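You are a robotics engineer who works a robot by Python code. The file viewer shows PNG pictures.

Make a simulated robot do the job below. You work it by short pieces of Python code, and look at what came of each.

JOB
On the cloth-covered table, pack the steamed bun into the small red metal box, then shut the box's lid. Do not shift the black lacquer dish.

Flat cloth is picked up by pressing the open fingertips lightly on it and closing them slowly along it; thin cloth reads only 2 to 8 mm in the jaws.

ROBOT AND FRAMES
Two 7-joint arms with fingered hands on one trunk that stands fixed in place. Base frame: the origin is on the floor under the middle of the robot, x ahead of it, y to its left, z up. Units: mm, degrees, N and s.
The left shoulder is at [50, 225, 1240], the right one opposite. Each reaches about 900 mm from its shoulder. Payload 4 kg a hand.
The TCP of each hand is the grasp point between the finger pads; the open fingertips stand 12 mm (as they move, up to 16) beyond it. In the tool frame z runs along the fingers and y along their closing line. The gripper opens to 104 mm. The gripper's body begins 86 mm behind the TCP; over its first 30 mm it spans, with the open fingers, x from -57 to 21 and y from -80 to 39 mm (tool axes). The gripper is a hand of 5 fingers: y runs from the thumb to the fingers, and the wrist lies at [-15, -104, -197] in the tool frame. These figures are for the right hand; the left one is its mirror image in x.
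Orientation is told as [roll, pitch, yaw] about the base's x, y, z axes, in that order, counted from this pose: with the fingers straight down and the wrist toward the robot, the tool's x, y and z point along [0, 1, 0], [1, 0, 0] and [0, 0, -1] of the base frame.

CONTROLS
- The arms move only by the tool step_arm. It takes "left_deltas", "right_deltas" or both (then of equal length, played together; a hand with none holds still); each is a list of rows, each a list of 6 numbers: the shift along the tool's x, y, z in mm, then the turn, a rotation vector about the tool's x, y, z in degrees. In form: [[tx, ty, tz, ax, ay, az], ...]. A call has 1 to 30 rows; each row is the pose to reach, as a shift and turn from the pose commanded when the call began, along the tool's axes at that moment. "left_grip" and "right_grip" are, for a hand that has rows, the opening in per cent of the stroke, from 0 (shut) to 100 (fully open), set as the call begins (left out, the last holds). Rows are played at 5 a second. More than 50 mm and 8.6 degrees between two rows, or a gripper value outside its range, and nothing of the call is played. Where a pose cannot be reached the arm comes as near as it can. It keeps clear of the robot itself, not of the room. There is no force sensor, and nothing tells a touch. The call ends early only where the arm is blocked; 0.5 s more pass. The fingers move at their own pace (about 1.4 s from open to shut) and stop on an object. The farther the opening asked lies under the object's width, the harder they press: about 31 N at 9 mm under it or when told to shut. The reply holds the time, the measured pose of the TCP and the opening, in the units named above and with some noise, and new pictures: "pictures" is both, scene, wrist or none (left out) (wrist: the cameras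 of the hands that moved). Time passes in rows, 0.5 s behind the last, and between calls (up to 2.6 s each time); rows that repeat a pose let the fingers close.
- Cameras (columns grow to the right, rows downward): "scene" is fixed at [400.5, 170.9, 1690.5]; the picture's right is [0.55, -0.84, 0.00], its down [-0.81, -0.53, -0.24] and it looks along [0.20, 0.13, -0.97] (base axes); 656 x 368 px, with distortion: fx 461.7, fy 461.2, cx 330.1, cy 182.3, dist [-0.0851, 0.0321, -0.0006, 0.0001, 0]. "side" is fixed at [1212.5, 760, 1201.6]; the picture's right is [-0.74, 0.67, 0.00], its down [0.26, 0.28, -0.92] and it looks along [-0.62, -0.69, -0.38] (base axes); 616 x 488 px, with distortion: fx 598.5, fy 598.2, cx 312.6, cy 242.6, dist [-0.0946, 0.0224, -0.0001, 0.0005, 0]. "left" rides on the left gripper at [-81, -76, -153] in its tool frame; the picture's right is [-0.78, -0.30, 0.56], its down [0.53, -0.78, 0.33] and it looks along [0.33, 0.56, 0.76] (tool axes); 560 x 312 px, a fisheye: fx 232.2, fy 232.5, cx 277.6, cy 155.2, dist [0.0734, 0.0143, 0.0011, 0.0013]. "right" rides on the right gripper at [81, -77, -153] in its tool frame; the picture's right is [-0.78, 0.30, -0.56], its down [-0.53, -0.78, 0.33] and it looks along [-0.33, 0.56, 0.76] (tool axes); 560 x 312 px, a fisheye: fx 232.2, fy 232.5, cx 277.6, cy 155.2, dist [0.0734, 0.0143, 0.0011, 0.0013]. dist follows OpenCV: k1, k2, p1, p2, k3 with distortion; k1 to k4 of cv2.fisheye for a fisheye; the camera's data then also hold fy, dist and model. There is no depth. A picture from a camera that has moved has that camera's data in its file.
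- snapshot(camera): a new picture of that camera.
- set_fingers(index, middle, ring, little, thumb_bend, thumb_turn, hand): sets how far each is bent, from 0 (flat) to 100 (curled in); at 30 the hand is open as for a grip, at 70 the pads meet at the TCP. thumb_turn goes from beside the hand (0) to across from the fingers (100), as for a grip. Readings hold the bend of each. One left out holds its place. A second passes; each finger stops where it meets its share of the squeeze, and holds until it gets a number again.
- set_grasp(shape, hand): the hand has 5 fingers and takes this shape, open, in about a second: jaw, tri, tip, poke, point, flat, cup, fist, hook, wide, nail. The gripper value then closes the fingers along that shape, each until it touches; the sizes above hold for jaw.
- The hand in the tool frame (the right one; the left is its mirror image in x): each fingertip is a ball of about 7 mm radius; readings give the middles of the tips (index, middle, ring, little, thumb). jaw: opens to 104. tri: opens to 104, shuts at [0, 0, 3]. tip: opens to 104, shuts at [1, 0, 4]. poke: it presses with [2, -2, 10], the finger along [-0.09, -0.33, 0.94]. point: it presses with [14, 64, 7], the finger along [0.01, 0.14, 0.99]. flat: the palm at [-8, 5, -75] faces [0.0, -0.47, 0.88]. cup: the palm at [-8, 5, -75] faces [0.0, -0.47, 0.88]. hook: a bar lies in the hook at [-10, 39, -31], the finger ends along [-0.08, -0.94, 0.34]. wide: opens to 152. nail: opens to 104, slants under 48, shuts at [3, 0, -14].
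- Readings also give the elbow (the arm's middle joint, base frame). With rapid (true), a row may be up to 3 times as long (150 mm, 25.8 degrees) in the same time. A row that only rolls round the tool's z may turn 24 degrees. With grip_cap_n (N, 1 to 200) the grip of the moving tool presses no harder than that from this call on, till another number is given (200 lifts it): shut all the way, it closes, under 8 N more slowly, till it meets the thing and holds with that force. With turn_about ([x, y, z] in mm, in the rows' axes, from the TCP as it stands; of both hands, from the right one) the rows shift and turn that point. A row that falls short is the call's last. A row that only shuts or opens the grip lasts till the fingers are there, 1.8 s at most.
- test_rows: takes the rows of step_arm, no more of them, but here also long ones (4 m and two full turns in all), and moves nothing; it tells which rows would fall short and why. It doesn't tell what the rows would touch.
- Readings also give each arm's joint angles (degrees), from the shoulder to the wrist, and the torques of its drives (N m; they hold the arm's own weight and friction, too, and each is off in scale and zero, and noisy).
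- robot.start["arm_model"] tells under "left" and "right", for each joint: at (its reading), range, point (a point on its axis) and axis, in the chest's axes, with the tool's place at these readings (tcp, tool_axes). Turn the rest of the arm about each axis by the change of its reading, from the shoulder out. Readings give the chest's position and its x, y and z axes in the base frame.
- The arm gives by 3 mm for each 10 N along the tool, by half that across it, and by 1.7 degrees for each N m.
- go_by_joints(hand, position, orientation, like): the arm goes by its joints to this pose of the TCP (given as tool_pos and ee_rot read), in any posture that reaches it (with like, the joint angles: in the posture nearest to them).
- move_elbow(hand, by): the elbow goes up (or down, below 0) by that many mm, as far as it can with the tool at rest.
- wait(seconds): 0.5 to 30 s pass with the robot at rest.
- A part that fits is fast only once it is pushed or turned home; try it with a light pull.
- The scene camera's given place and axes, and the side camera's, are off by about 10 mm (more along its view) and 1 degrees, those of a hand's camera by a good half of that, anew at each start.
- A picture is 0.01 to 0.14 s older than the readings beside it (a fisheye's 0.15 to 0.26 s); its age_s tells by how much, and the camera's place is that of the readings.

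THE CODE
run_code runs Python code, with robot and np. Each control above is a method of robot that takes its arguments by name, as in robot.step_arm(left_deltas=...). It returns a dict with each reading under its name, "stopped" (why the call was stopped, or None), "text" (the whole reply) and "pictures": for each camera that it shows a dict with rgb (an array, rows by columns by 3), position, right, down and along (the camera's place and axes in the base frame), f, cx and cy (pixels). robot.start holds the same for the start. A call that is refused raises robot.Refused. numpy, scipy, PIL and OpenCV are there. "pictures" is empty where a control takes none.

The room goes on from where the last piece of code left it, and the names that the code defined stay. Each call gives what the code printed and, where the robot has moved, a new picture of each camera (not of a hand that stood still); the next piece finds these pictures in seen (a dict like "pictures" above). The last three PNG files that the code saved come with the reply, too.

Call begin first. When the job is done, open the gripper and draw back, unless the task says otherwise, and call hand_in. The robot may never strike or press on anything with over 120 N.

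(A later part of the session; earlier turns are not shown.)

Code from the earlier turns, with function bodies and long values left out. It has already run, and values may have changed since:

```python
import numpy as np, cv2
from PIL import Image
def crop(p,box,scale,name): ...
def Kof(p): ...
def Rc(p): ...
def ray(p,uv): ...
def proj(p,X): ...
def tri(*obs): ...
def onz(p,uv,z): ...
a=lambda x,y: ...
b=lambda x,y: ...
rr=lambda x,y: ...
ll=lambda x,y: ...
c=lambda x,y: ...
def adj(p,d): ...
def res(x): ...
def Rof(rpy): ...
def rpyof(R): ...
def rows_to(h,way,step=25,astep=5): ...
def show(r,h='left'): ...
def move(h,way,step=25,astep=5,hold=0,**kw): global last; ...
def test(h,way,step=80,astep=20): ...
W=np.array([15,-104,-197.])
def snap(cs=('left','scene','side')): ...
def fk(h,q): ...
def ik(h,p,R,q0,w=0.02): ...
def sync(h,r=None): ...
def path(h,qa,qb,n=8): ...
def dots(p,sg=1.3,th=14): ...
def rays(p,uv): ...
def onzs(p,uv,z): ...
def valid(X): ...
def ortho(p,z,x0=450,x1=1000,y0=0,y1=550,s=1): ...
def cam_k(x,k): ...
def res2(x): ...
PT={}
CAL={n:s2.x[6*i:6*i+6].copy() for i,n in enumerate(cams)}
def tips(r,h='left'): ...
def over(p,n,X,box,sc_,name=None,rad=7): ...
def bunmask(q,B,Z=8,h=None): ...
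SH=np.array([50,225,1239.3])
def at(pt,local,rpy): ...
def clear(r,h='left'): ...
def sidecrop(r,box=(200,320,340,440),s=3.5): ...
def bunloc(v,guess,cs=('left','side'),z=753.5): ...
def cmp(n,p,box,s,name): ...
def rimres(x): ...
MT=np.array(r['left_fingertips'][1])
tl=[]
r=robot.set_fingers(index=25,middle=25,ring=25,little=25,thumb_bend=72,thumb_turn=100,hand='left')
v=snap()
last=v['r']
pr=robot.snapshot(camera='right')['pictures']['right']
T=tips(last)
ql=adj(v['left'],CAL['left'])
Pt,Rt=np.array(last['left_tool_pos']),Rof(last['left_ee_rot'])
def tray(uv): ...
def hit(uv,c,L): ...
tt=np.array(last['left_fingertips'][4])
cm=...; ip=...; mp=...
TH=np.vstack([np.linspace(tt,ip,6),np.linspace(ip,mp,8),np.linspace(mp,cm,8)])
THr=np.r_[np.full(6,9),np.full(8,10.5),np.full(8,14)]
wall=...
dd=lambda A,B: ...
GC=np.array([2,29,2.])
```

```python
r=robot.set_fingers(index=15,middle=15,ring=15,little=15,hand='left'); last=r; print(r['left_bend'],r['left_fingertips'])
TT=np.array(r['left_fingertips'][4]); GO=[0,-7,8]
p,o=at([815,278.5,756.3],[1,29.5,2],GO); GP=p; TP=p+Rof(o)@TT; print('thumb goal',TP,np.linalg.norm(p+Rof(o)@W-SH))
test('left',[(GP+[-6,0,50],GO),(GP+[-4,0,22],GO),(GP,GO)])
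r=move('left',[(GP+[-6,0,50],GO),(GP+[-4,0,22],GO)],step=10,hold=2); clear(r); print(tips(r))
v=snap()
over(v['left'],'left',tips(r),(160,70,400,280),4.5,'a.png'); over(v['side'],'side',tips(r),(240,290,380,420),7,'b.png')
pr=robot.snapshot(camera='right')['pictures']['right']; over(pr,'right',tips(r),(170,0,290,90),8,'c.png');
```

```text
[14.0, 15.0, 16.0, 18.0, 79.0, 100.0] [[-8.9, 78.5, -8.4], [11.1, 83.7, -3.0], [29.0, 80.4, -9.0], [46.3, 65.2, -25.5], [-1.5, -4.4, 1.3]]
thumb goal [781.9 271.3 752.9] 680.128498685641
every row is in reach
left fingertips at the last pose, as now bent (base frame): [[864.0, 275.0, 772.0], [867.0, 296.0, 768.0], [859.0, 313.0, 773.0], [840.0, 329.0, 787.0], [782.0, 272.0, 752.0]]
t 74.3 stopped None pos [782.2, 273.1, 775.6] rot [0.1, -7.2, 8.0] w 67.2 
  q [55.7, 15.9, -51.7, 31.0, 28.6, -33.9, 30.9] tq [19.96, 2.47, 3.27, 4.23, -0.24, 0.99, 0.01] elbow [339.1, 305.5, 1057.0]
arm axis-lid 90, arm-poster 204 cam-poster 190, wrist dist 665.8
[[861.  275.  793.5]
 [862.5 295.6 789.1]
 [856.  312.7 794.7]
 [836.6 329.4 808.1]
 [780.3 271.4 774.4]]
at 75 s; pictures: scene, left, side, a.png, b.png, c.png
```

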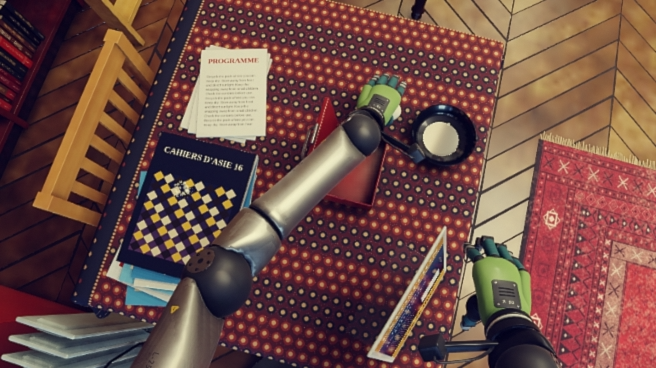

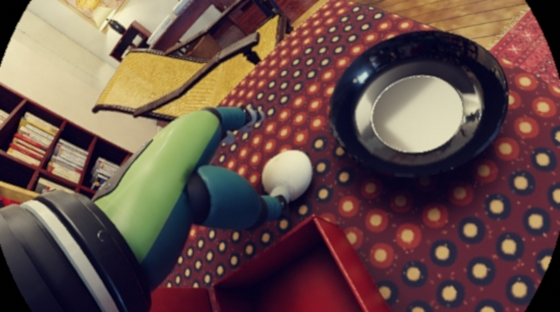

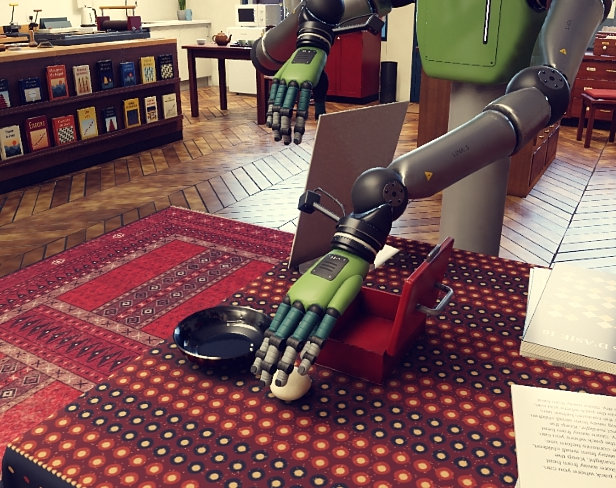

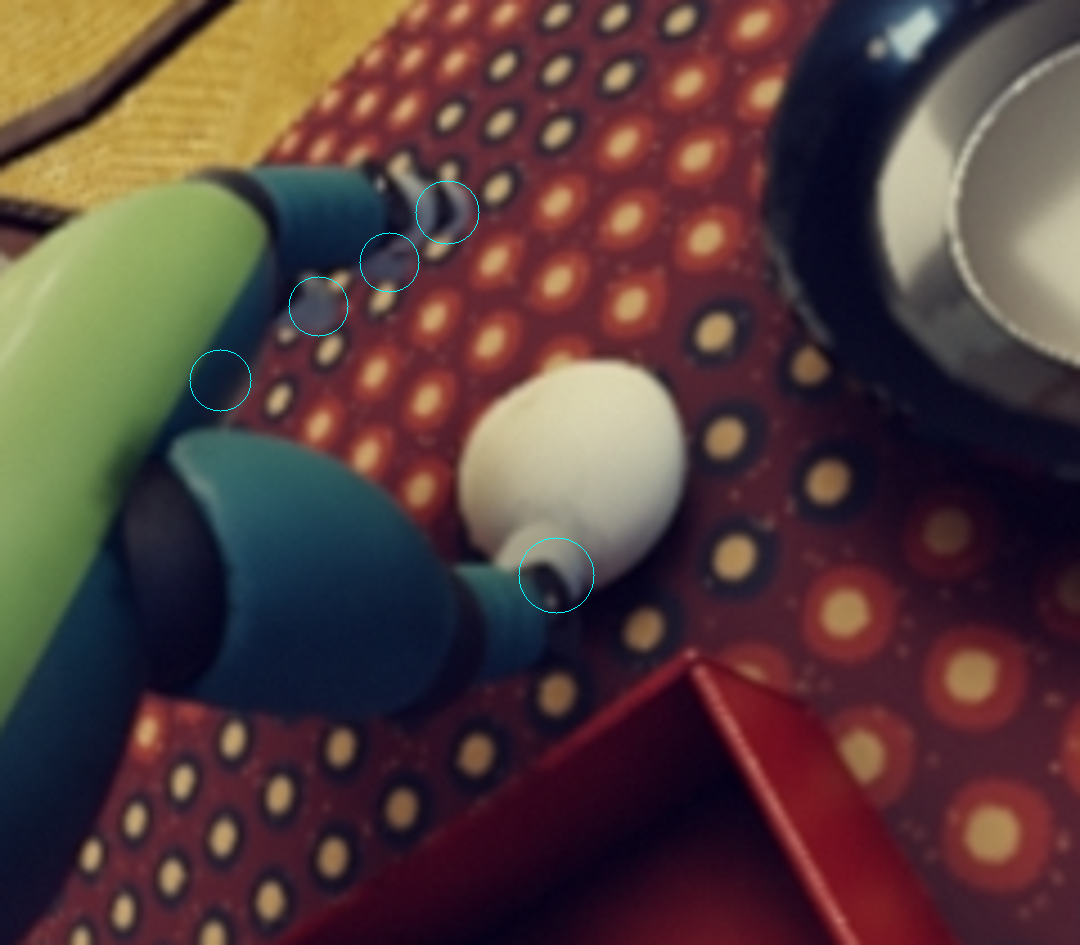

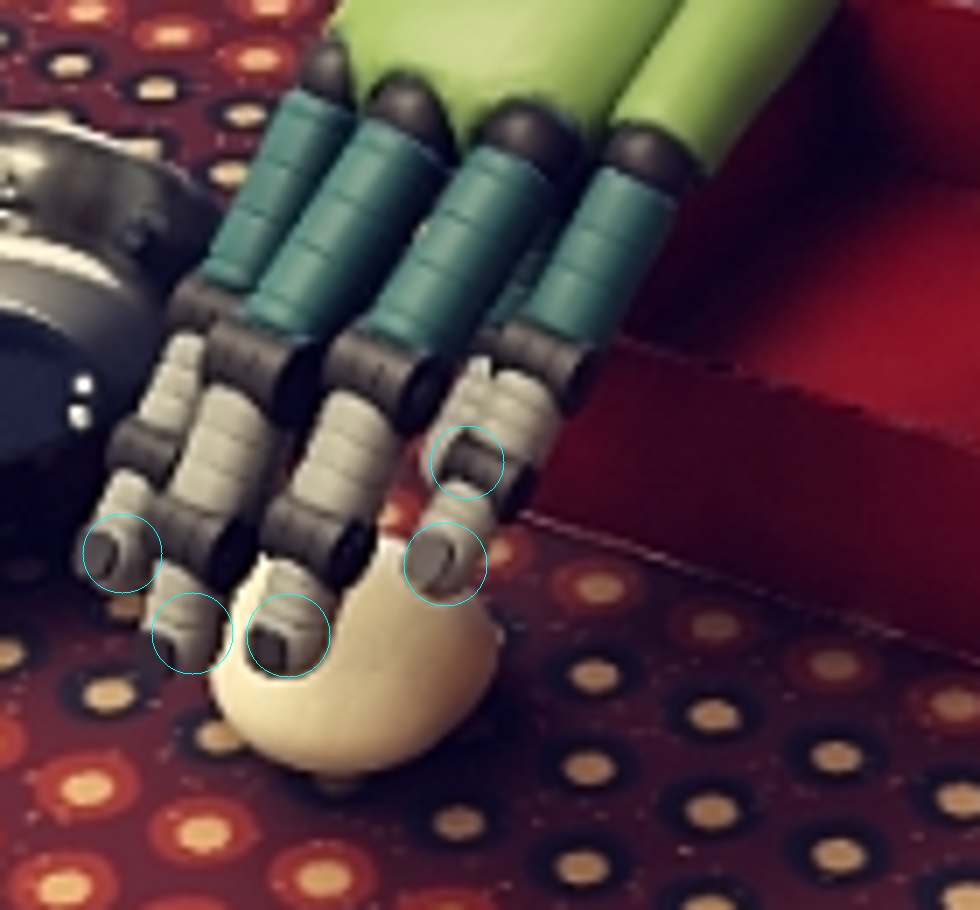

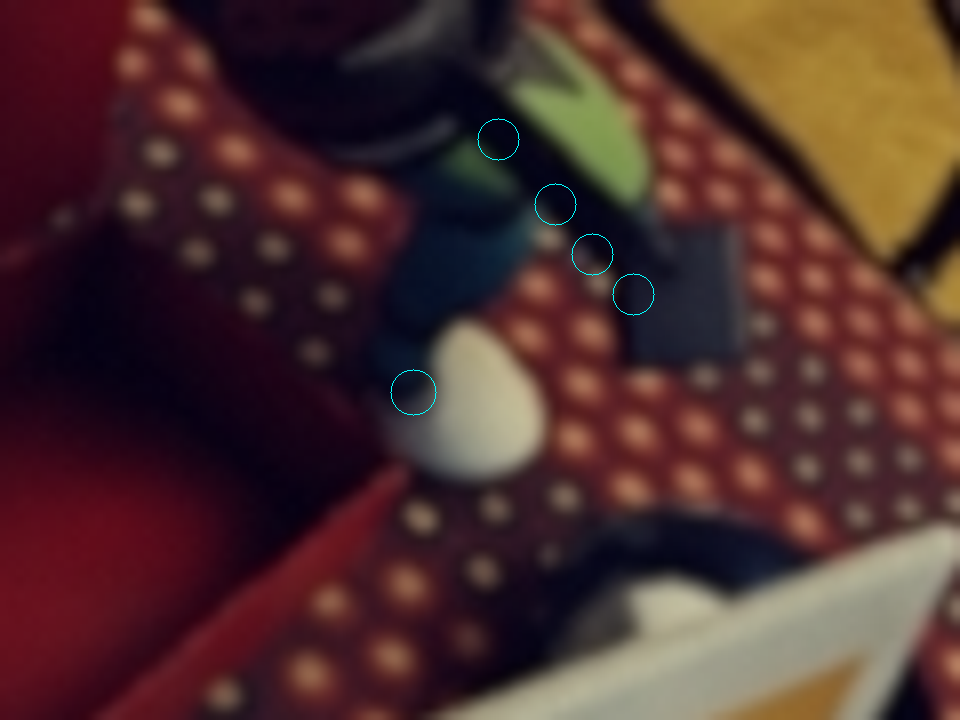

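```python
r=move('left',[(GP+[-5,0,10],GO)],step=5,hold=1); v1=snap(('left',))
r=move('left',[(GP+[-3,0,-1],GO)],step=4,hold=2); clear(r); print(tips(r),r['left_bend'])
v=snap()
Image.fromarray(np.hstack([over(x['left'],'left',tips(x['r']),(190,90,350,250),4.5) for x in (v1,v)])).save('a.png')
cmp('side',v['side'],(160,230,470,430),3,'b.png')
```

```text
t 75.8 stopped None pos [779.3, 272.9, 763.7] rot [0.1, -7.2, 8.0] w 67.2 
  q [55.8, 14.5, -51.6, 27.5, 28.9, -31.5, 29.9] tq [19.43, 2.97, 2.72, 4.45, -0.38, 0.96, 0.05] elbow [341.1, 295.3, 1058.9]
t 77.5 stopped None pos [782.3, 273.1, 753.9] rot [0.1, -7.2, 8.0] w 67.3 
  q [57.2, 11.4, -51.1, 20.0, 31.0, -27.5, 26.2] tq [20.1, 2.81, 1.93, 3.74, -0.32, 0.88, 0.05] elbow [346.7, 277.2, 1063.6]
arm axis-lid 86, arm-poster 195 cam-poster 204, wrist dist 676.4
[[861.1 275.  771.8]
 [862.6 295.6 767.4]
 [856.1 312.7 773. ]
 [837.5 329.  788.6]
 [780.4 271.4 752.7]] [14.0, 15.0, 16.0, 15.0, 79.0, 100.0]
at 78 s; pictures: scene, left, side, a.png, b.png
```

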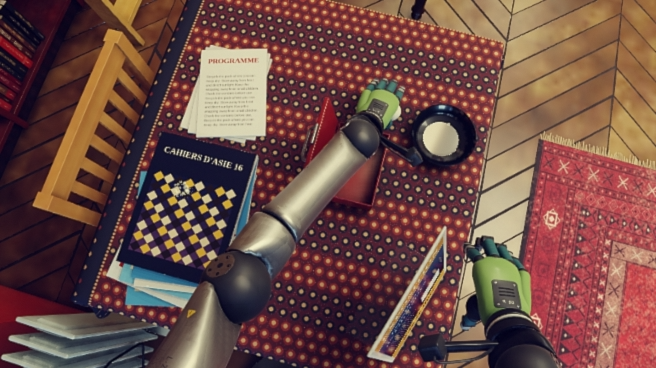

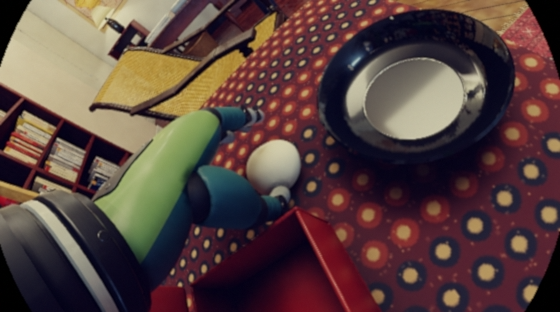

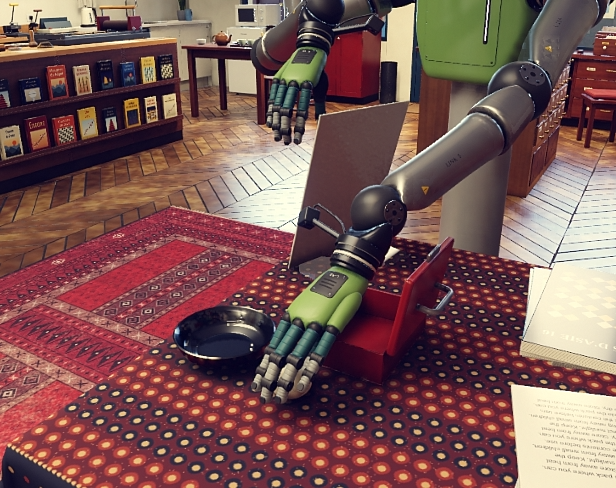

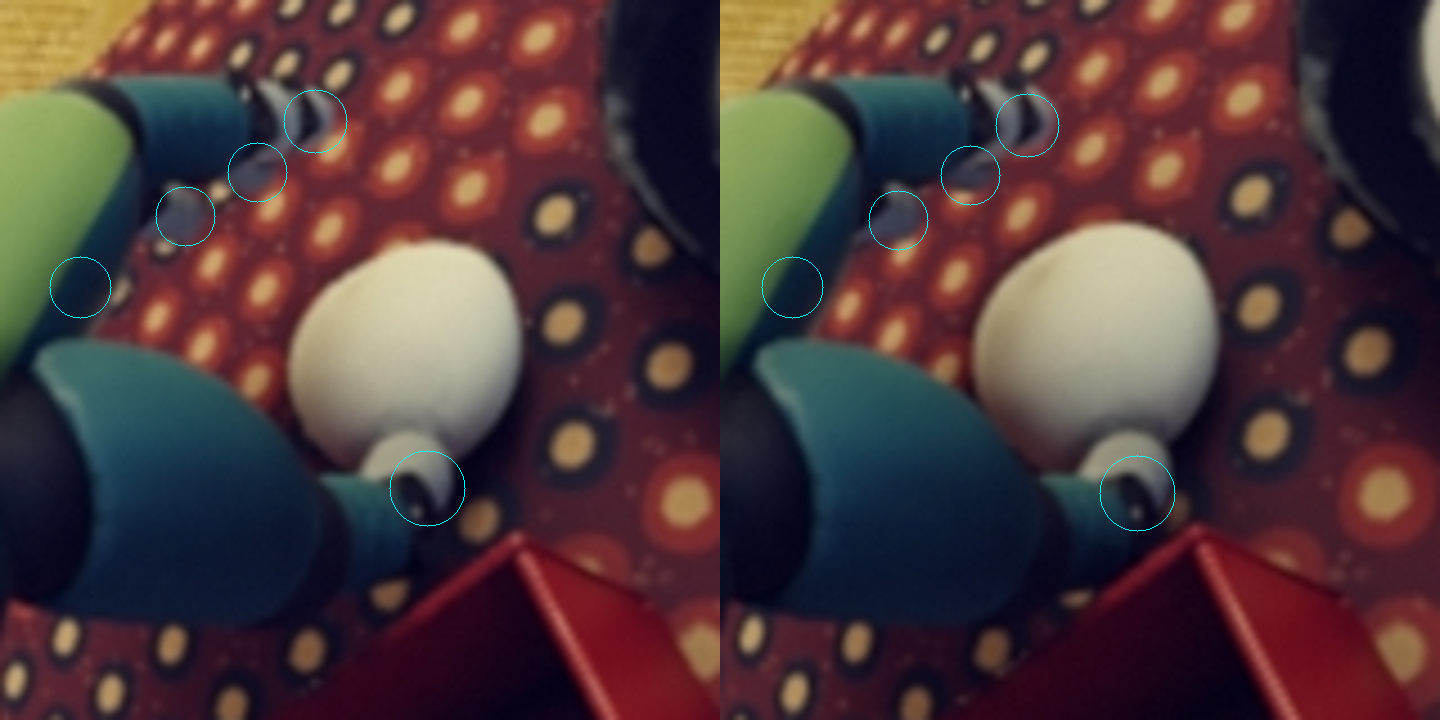

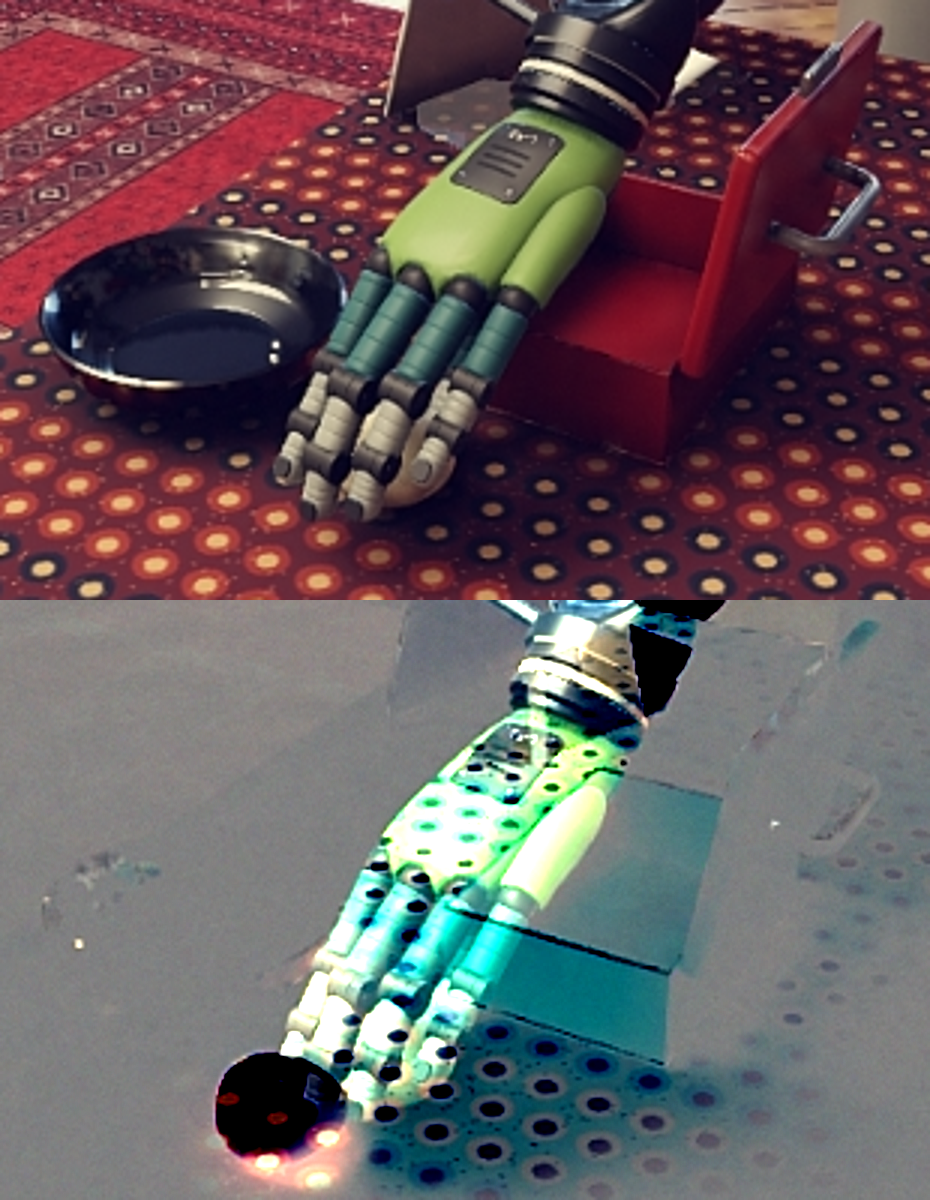

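```python
r=move('left',[(GP+[-3,0,-2.5],GO)],step=4,hold=1,grip_cap_n=5); print(r['left_bend'])
tl=[]
for f_ in (24,29,33,36):
    r=robot.set_fingers(index=f_,middle=f_,ring=f_,hand='left'); last=r; print(r['left_bend'],r['left_fingertips'],r['left_gripper_width'])
    x=snap(('left',)); tl.append(over(x['left'],'left',tips(x['r']),(200,100,330,230),4.5))
Image.fromarray(np.vstack([np.hstack(tl[:2]),np.hstack(tl[2:])])).save('a.png')
x=snap(('side',)); over(x['side'],'side',tips(x['r']),(240,320,350,420),7,'b.png');
```

```text
t 79.0 stopped None pos [782.6, 272.0, 752.5] rot [0.1, -7.2, 8.0] w 72.2 
  q [57.6, 10.7, -50.9, 18.3, 31.5, -26.7, 25.4] tq [19.71, 2.86, 1.46, 4.37, -0.28, 0.87, 0.08] elbow [349.1, 274.7, 1067.2]
[15.0, 15.0, 16.0, 15.0, 78.0, 100.0]
[25.0, 21.0, 24.0, 15.0, 70.0, 100.0] [[-6.1, 67.2, -1.2], [11.3, 74.0, 1.4], [28.9, 69.2, -3.1], [47.7, 66.3, -26.5], [1.2, -8.7, 2.3]] 61.3
[31.0, 28.0, 28.0, 15.0, 74.0, 100.0] [[-6.0, 59.4, 3.3], [10.5, 62.6, 3.1], [28.3, 62.1, -0.5], [47.7, 66.3, -26.5], [-0.9, -4.0, 1.9]] 47.9
[32.0, 31.0, 30.0, 15.0, 74.0, 100.0] [[-5.9, 56.4, 4.5], [10.8, 58.3, 5.1], [27.6, 59.3, 0.3], [47.7, 66.3, -26.5], [-1.0, -5.8, 3.0]] 46.1
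[32.0, 34.0, 33.0, 15.0, 74.0, 100.0] [[-5.9, 56.4, 4.5], [10.7, 53.4, 4.8], [27.8, 54.6, 0.2], [47.7, 66.3, -26.5], [-1.0, -5.8, 3.0]] 46.6
at 87 s; pictures: scene, left, side, a.png, b.png
```

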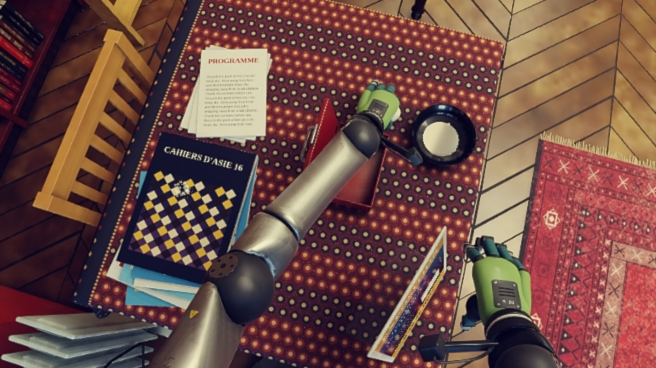

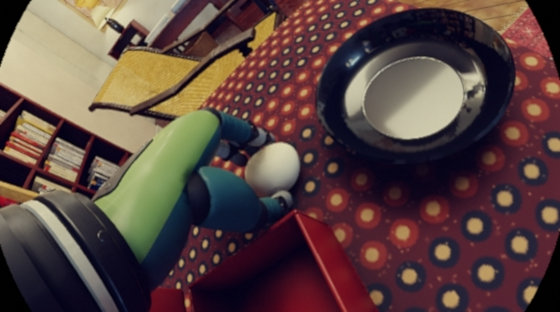

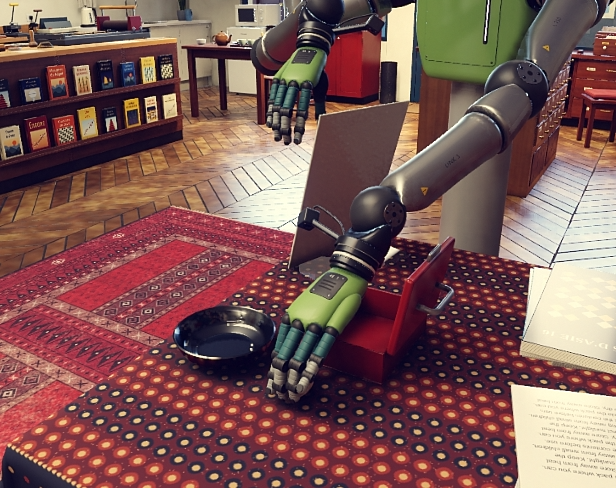

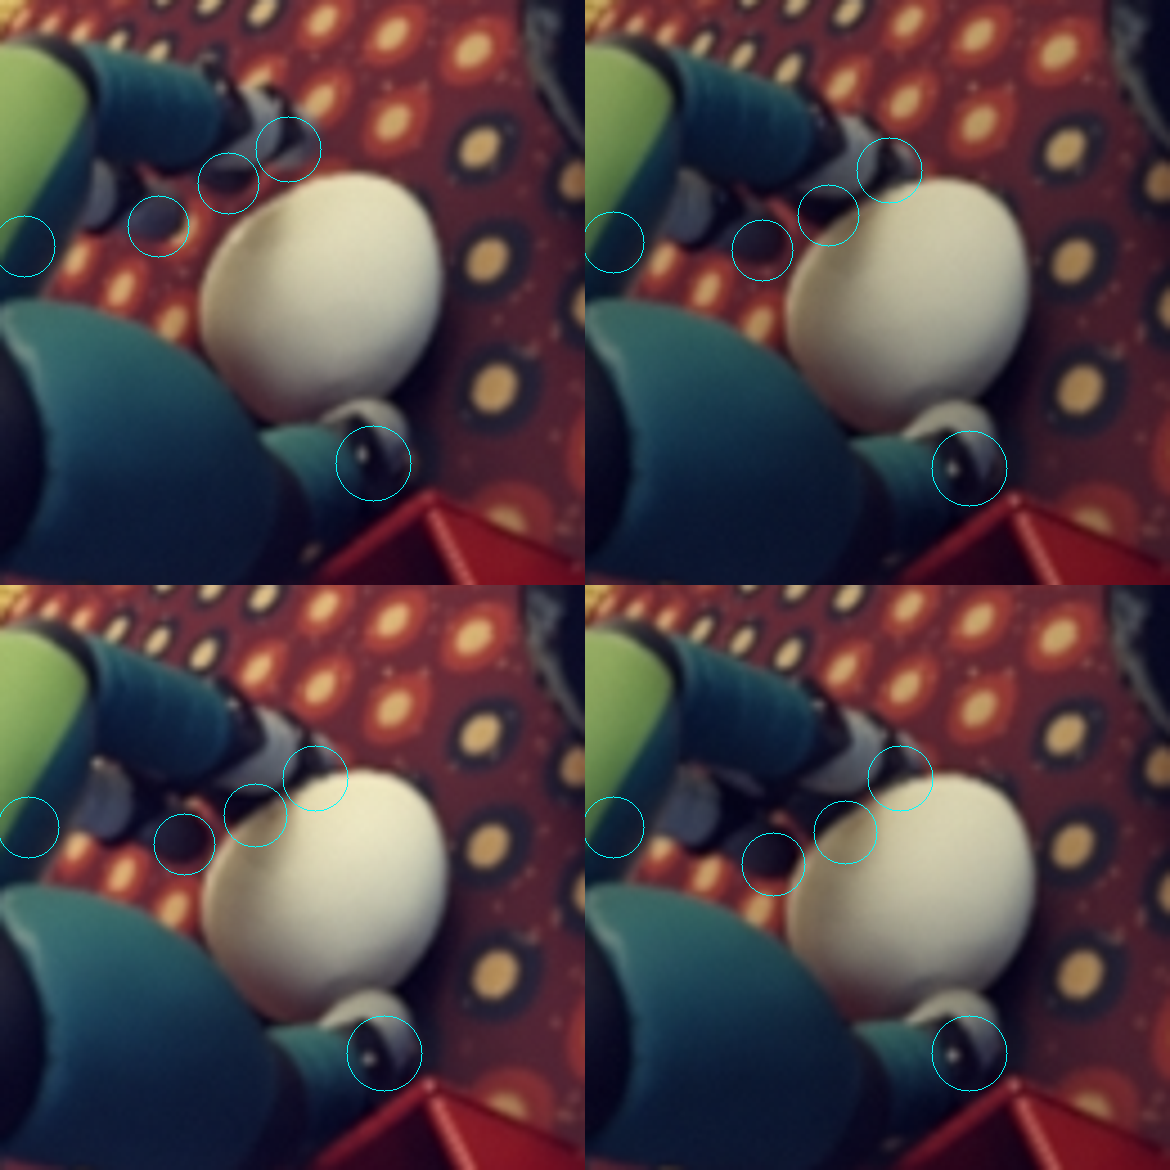

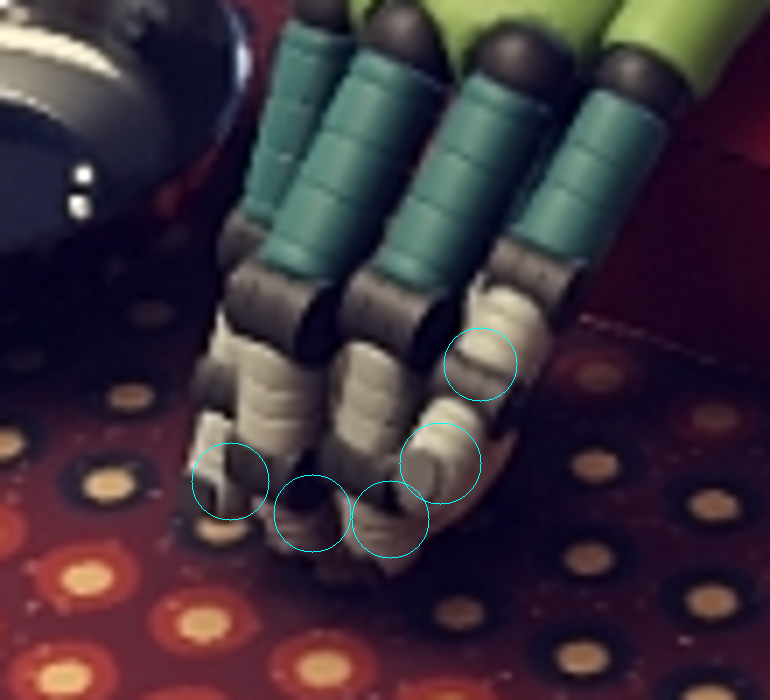

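```python
r=move('left',[(GP+[-3,0,18],GO)],step=4,hold=2); print(r['left_bend'],r['left_fingertips'])
x=snap(); over(x['left'],'left',tips(x['r']),(200,100,330,230),4.5,'a.png'); over(x['side'],'side',tips(x['r']),(240,320,350,420),7,'b.png');
```

```text
t 88.6 stopped None pos [783.0, 272.9, 772.5] rot [0.2, -7.2, 8.1] w 47.9 
  q [56.1, 14.7, -51.1, 28.4, 28.8, -32.6, 29.6] tq [20.27, 2.57, 2.42, 3.87, -0.25, 0.97, -0.07] elbow [343.0, 299.2, 1062.4]
[32.0, 35.0, 36.0, 15.0, 73.0, 100.0] [[-5.9, 56.4, 4.5], [10.7, 53.4, 4.8], [26.7, 51.7, -0.4], [47.7, 66.3, -26.5], [-0.7, -7.0, 2.6]]
at 89 s; pictures: scene, left, side, a.png, b.png
```

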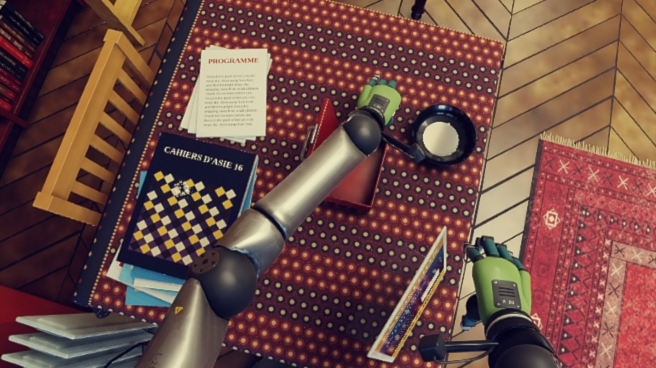

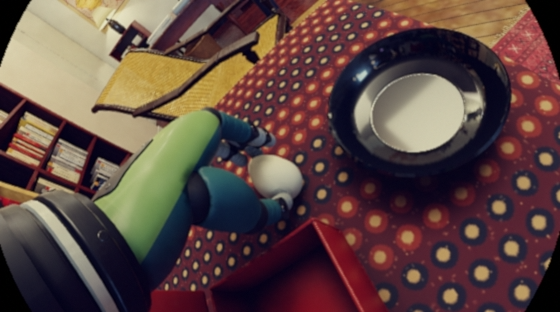

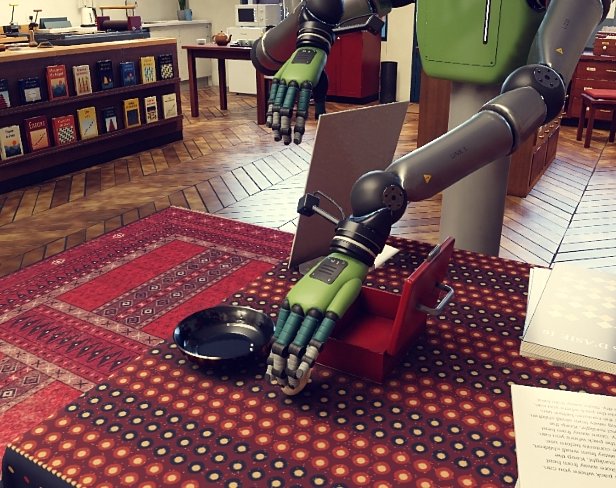

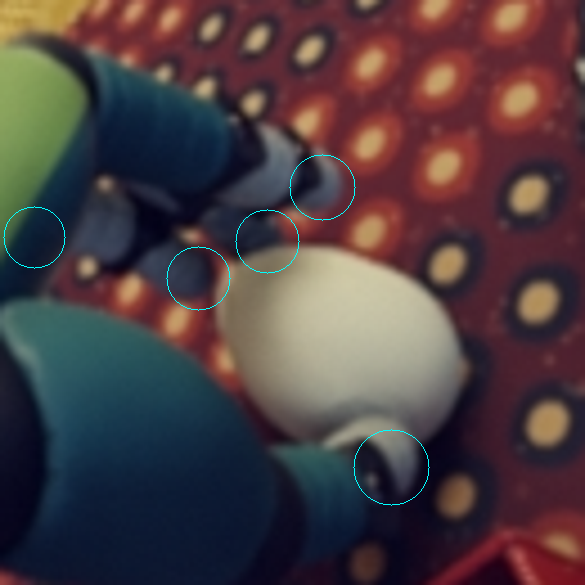

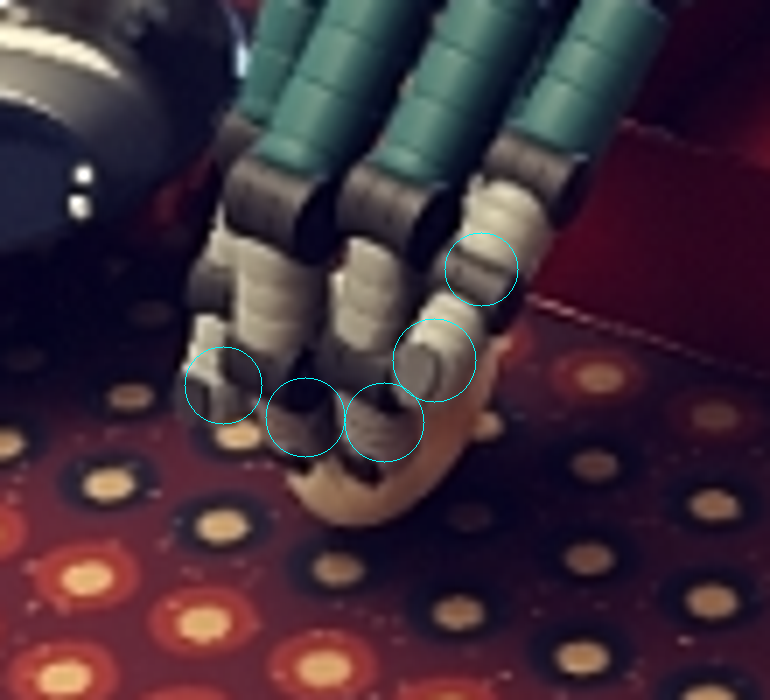

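```python
r=move('left',[(GP+[-3,0,-1],GO)],step=4,hold=1); print(r['left_bend'],r['left_fingertips'])
x1=snap(('left',))
r=robot.set_fingers(index=20,middle=20,ring=20,hand='left'); last=r; print(r['left_bend'],r['left_fingertips'])
x=snap()
Image.fromarray(np.hstack([over(y['left'],'left',tips(y['r']),(200,100,330,230),4.5) for y in (x1,x)])).save('a.png'); over(x['side'],'side',tips(x['r']),(240,320,350,420),7,'b.png');
```

```text
t 90.7 stopped None pos [781.6, 273.5, 754.0] rot [0.2, -7.2, 8.1] w 48.4 
  q [57.3, 11.1, -50.5, 19.4, 30.9, -27.4, 25.7] tq [20.08, 2.72, 1.66, 4.07, -0.26, 0.86, -0.02] elbow [346.1, 277.7, 1064.0]
[32.0, 35.0, 36.0, 15.0, 73.0, 100.0] [[-5.9, 56.4, 4.5], [10.7, 53.4, 4.8], [26.7, 51.7, -0.4], [47.7, 66.3, -26.5], [-0.7, -7.0, 2.6]]
[32.0, 25.0, 25.0, 15.0, 75.0, 100.0] [[-5.9, 56.4, 4.5], [10.8, 68.8, 1.2], [28.8, 68.1, -2.7], [47.7, 66.3, -26.5], [-0.1, -5.7, 3.8]]
at 93 s; pictures: scene, left, side, a.png, b.png
```

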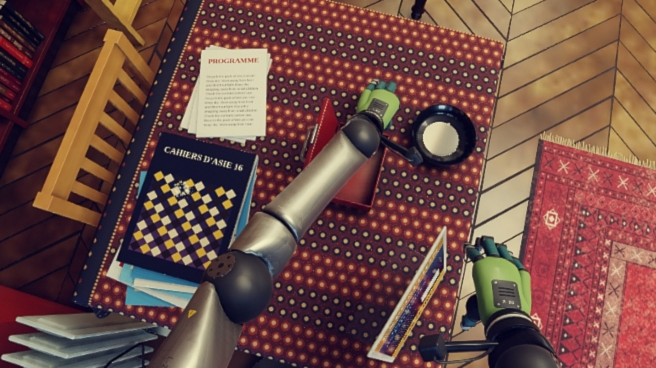

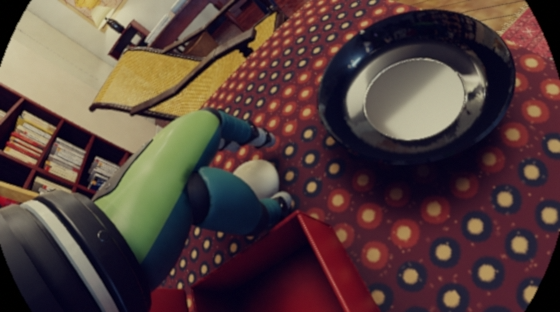

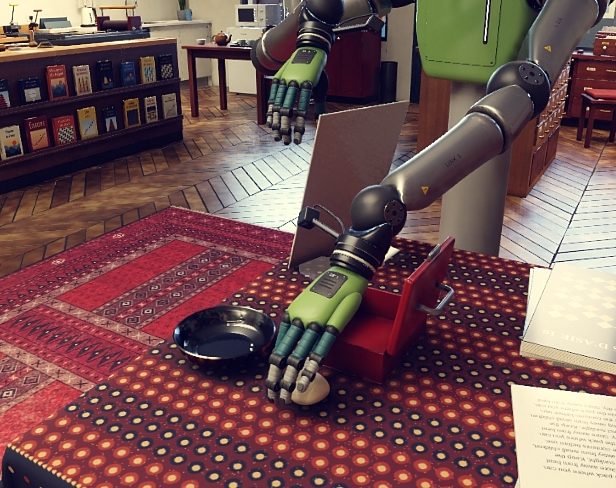

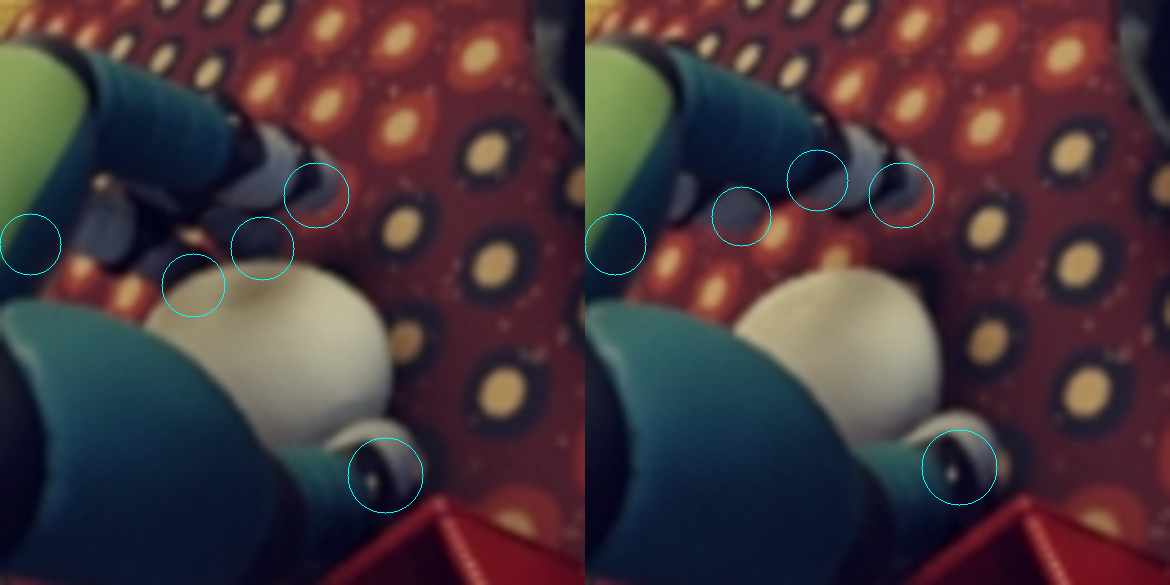

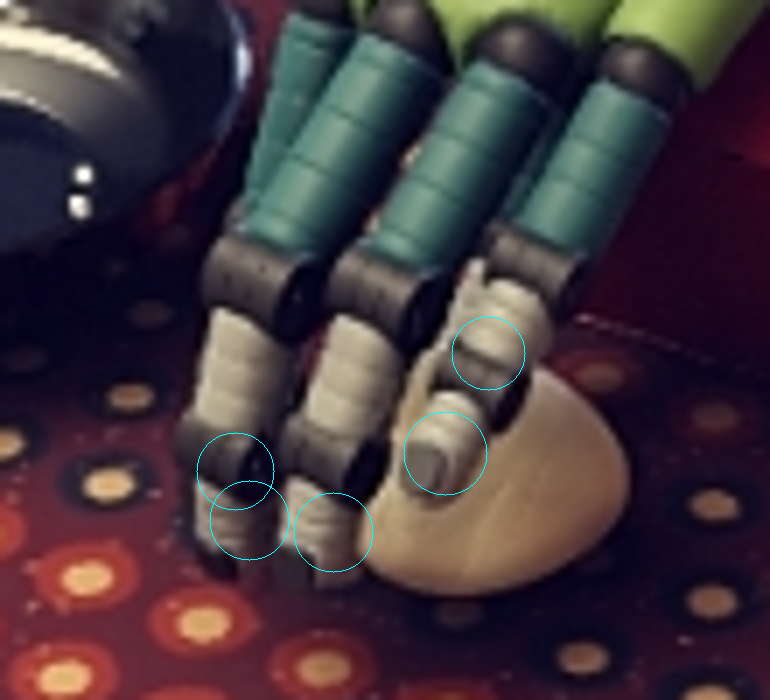

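```python
r=move('left',[(GP+[-5,-3,10],GO),(GP+[-5,-3,90],GO)],step=8,hold=1); print(r['left_bend'],r['left_fingertips'])
x=snap(); B=bunloc(x,[808,293,753])
for f_ in (15,30,40,20):
    r=robot.set_fingers(index=f_,middle=f_,ring=f_,hand='left'); print(f_,r['left_bend']); r=robot.wait(seconds=1); print('   ',r['left_bend'],r['left_fingertips'])
last=r
```

```text
t 96.2 stopped None pos [780.9, 271.0, 844.9] rot [0.2, -7.2, 8.1] w 45.9 
  q [57.0, 22.6, -53.2, 47.2, 29.3, -45.6, 35.2] tq [20.24, 3.73, 4.37, 3.5, -0.35, 0.82, -0.09] elbow [333.3, 343.4, 1068.3]
[32.0, 20.0, 22.0, 15.0, 73.0, 100.0] [[-5.9, 56.4, 4.5], [11.4, 76.5, 1.0], [29.8, 72.0, -5.6], [47.7, 66.3, -26.5], [-1.3, -4.4, 1.9]]
left [803.6 298.6 753.5]
side [804.7 298.1 753.5]
tri [804.1 298.3 753.4] [0.6 0.6]
15 [29.0, 15.0, 16.0, 15.0, 73.0, 100.0]
    [29.0, 15.0, 15.0, 15.0, 73.0, 100.0] [[-6.9, 59.2, 2.6], [10.9, 83.9, -2.8], [30.4, 79.9, -9.0], [47.7, 66.3, -26.5], [-0.7, -2.6, 1.0]]
30 [31.0, 24.0, 26.0, 15.0, 73.0, 100.0]
    [31.0, 26.0, 30.0, 15.0, 73.0, 100.0] [[-5.8, 57.6, 2.6], [11.2, 66.0, 3.8], [28.0, 59.0, 0.8], [47.7, 66.3, -26.5], [-1.0, -4.9, 2.2]]
40 [31.0, 32.0, 35.0, 15.0, 74.0, 100.0]
    [32.0, 33.0, 37.0, 15.0, 74.0, 100.0] [[-6.4, 57.5, 3.6], [11.0, 53.9, 7.1], [26.6, 50.4, 0.7], [47.7, 66.3, -26.5], [-0.3, -1.5, 0.3]]
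20 [31.0, 24.0, 26.0, 15.0, 74.0, 100.0]
    [28.0, 20.0, 21.0, 15.0, 72.0, 100.0] [[-7.4, 62.3, 2.4], [10.6, 75.9, 1.4], [28.2, 73.0, -5.3], [47.7, 66.3, -26.5], [-1.0, -2.6, 0.6]]
at 106 s; pictures: scene, left, side, bun.png
```

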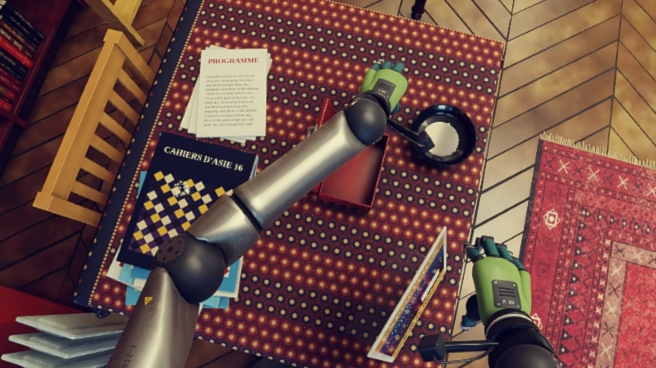

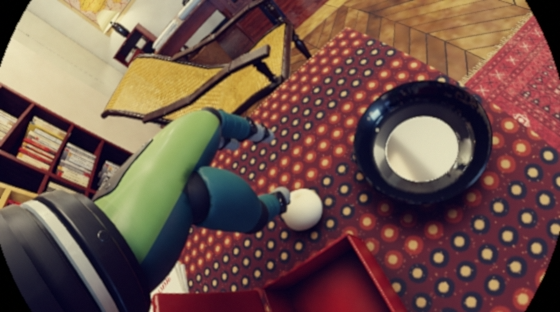

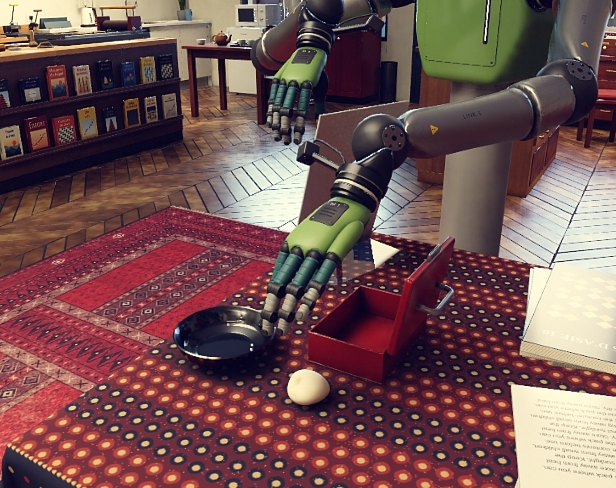

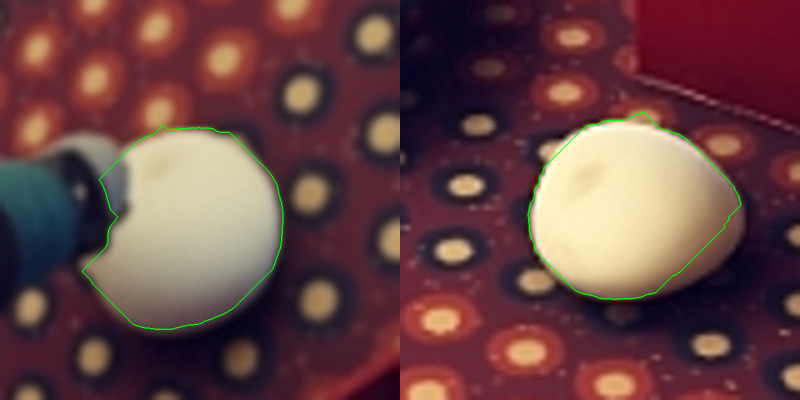

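```python
r=move('left',[(GP+[-5,-3,92],GO)],grip_cap_n=16)
for f_ in (15,30,36,40,20):
    r=robot.set_fingers(index=f_,middle=f_,ring=f_,thumb_bend=70,thumb_turn=100,hand='left'); print(f_,r['left_bend'],r['left_fingertips'])
last=r
for yaw in (8,13,18):
  for pit in (0,-2,-4,-6):
    p,o=at([803.5,300,753.5],[3,29,2.5],[0,pit,yaw]); R=Rof(o)
    X=p+(TH+[0,-3,0])@R.T
    print(yaw,pit,'wrist',round(np.linalg.norm(p+R@W-SH),1),'thumb-wall',round((dd(X,wall)-THr).min(),1),'thumb tip',X[0],'mid',p+R@[11,60,4])
```

```text
t 106.5 stopped None pos [780.4, 270.6, 846.5] rot [0.2, -7.2, 8.1] w 52.8 
  q [57.1, 22.7, -53.1, 47.5, 29.3, -45.9, 35.2] tq [19.87, 3.82, 5.41, 4.04, -0.42, 0.75, -0.02] elbow [333.2, 346.2, 1071.7]
15 [22.0, 15.0, 15.0, 15.0, 74.0, 100.0] [[-7.9, 69.7, -1.9], [11.0, 84.1, -3.5], [29.9, 80.3, -8.4], [47.7, 66.3, -26.5], [-1.3, -5.5, 2.4]]
30 [32.0, 30.0, 30.0, 14.0, 73.0, 100.0] [[-6.1, 57.7, 3.0], [11.3, 58.8, 3.9], [27.2, 59.5, 0.1], [48.2, 67.3, -27.1], [0.1, -8.0, 2.9]]
36 [36.0, 36.0, 36.0, 14.0, 74.0, 100.0] [[-5.6, 50.2, 3.2], [10.8, 51.2, 3.8], [27.0, 52.0, -0.5], [47.6, 68.0, -27.3], [0.2, -7.0, 3.5]]
40 [39.0, 40.0, 40.0, 14.0, 74.0, 100.0] [[-5.3, 47.4, 4.0], [10.5, 46.6, 4.3], [27.2, 47.0, 0.1], [47.6, 68.0, -27.3], [0.2, -7.0, 3.5]]
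20 [20.0, 22.0, 22.0, 14.0, 71.0, 100.0] [[-7.9, 72.7, -3.4], [11.3, 73.5, 1.1], [29.6, 70.8, -3.4], [47.6, 68.0, -27.3], [-0.3, -8.6, 2.9]]
8 0 wrist 686.4 thumb-wall 5.7 thumb tip [768.1 290.5 754.7] mid [833.1 312.2 752. ]
8 -2 wrist 682.2 thumb-wall 4.0 thumb tip [768.1 290.5 753.4] mid [833.1 312.2 753.1]
8 -4 wrist 678.3 thumb-wall 1.9 thumb tip [768.1 290.5 752.2] mid [833.1 312.2 754.2]
8 -6 wrist 674.8 thumb-wall 0.0 thumb tip [768.2 290.5 750.9] mid [833.1 312.2 755.2]
13 0 wrist 686.4 thumb-wall 5.8 thumb tip [769.  287.4 754.7] mid [831.9 314.8 752. ]
13 -2 wrist 682.2 thumb-wall 4.0 thumb tip [769.  287.4 753.4] mid [831.9 314.8 753.1]
13 -4 wrist 678.4 thumb-wall 2.0 thumb tip [769.1 287.4 752.2] mid [831.9 314.8 754.2]
13 -6 wrist 674.9 thumb-wall 0.1 thumb tip [769.1 287.4 750.9] mid [831.9 314.8 755.2]
18 0 wrist 687.4 thumb-wall 6.3 thumb tip [770.3 284.5 754.7] mid [830.5 317.2 752. ]
18 -2 wrist 683.4 thumb-wall 4.5 thumb tip [770.3 284.5 753.4] mid [830.5 317.2 753.1]
18 -4 wrist 679.6 thumb-wall 2.5 thumb tip [770.3 284.5 752.2] mid [830.5 317.2 754.2]
18 -6 wrist 676.3 thumb-wall 0.6 thumb tip [770.3 284.5 750.9] mid [830.5 317.2 755.2]
at 113 s; pictures: scene, left, side
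```

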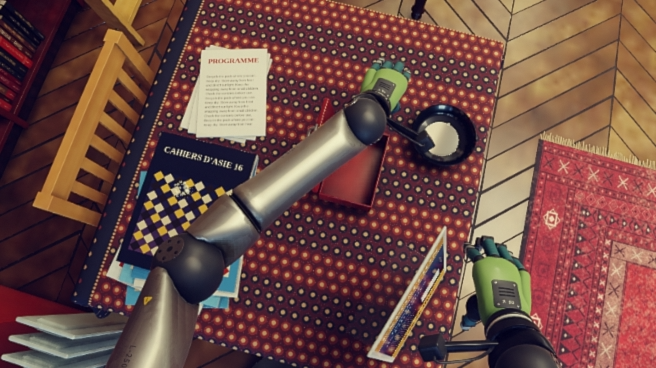

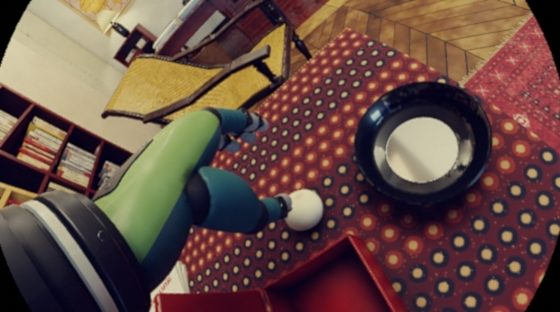

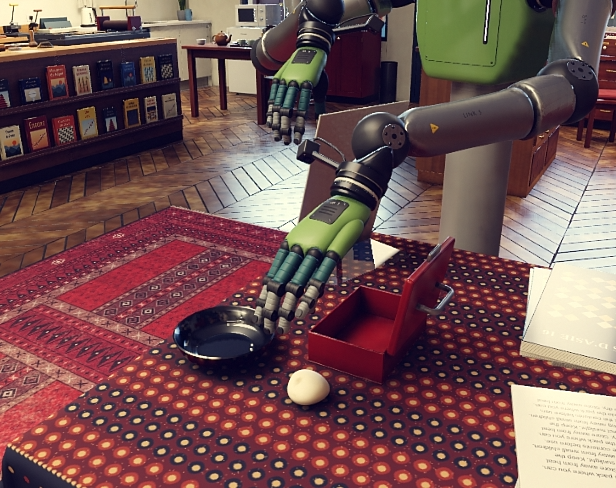

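```python
r=robot.set_fingers(index=18,middle=20,ring=20,hand='left')
GO=[0,-3.6,12]; GP,_=at([803.5,300,753.2],[3,28.5,2.5],GO)
test('left',[(GP+[-4,-1,60],GO),(GP+[-3,-1,22],GO),(GP,GO)])
r=move('left',[(GP+[-4,-1,70],GO),(GP+[-3,-1,22],GO)],step=10,hold=1); clear(r); v1=snap(('left',))
r=move('left',[(GP+[-1.5,-.5,9],GO),(GP,GO)],step=4,hold=2); clear(r); print(tips(r),r['left_bend'])
v=snap()
Image.fromarray(np.hstack([over(x['left'],'left',tips(x['r']),(190,90,350,250),4.5) for x in (v1,v)])).save('a.png')
cmp('side',v['side'],(160,230,470,430),3,'b.png')
```

```text
every row is in reach
left fingertips at the last pose, as now bent (base frame): [[851.0, 299.0, 763.0], [848.0, 318.0, 758.0], [842.0, 335.0, 763.0], [831.0, 352.0, 785.0], [770.0, 290.0, 751.0]]
t 116.2 stopped None pos [772.1, 291.0, 775.3] rot [0.0, -3.8, 11.9] w 67.1 
  q [56.6, 16.7, -52.2, 30.5, 30.2, -38.0, 32.5] tq [19.4, 3.81, 3.09, 4.07, -0.41, 0.82, 0.07] elbow [339.4, 306.4, 1063.5]
arm axis-lid 76, arm-poster 212 cam-poster 199, wrist dist 666.4
t 118.7 stopped None pos [776.0, 290.8, 752.6] rot [0.0, -3.8, 11.9] w 67.1 
  q [59.4, 10.5, -50.8, 15.1, 33.6, -29.9, 25.4] tq [20.15, 3.03, 1.39, 4.23, -0.28, 0.77, 0.06] elbow [355.7, 275.0, 1076.1]
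arm axis-lid 74, arm-poster 195 cam-poster 214, wrist dist 679.2
[[851.6 299.2 763.4]
 [847.8 317.2 757.4]
 [842.5 334.5 762.5]
 [830.8 351.  784.3]
 [770.7 289.7 750.1]] [17.0, 20.0, 20.0, 14.0, 73.0, 100.0]
at 119 s; pictures: scene, left, side, a.png, b.png
```

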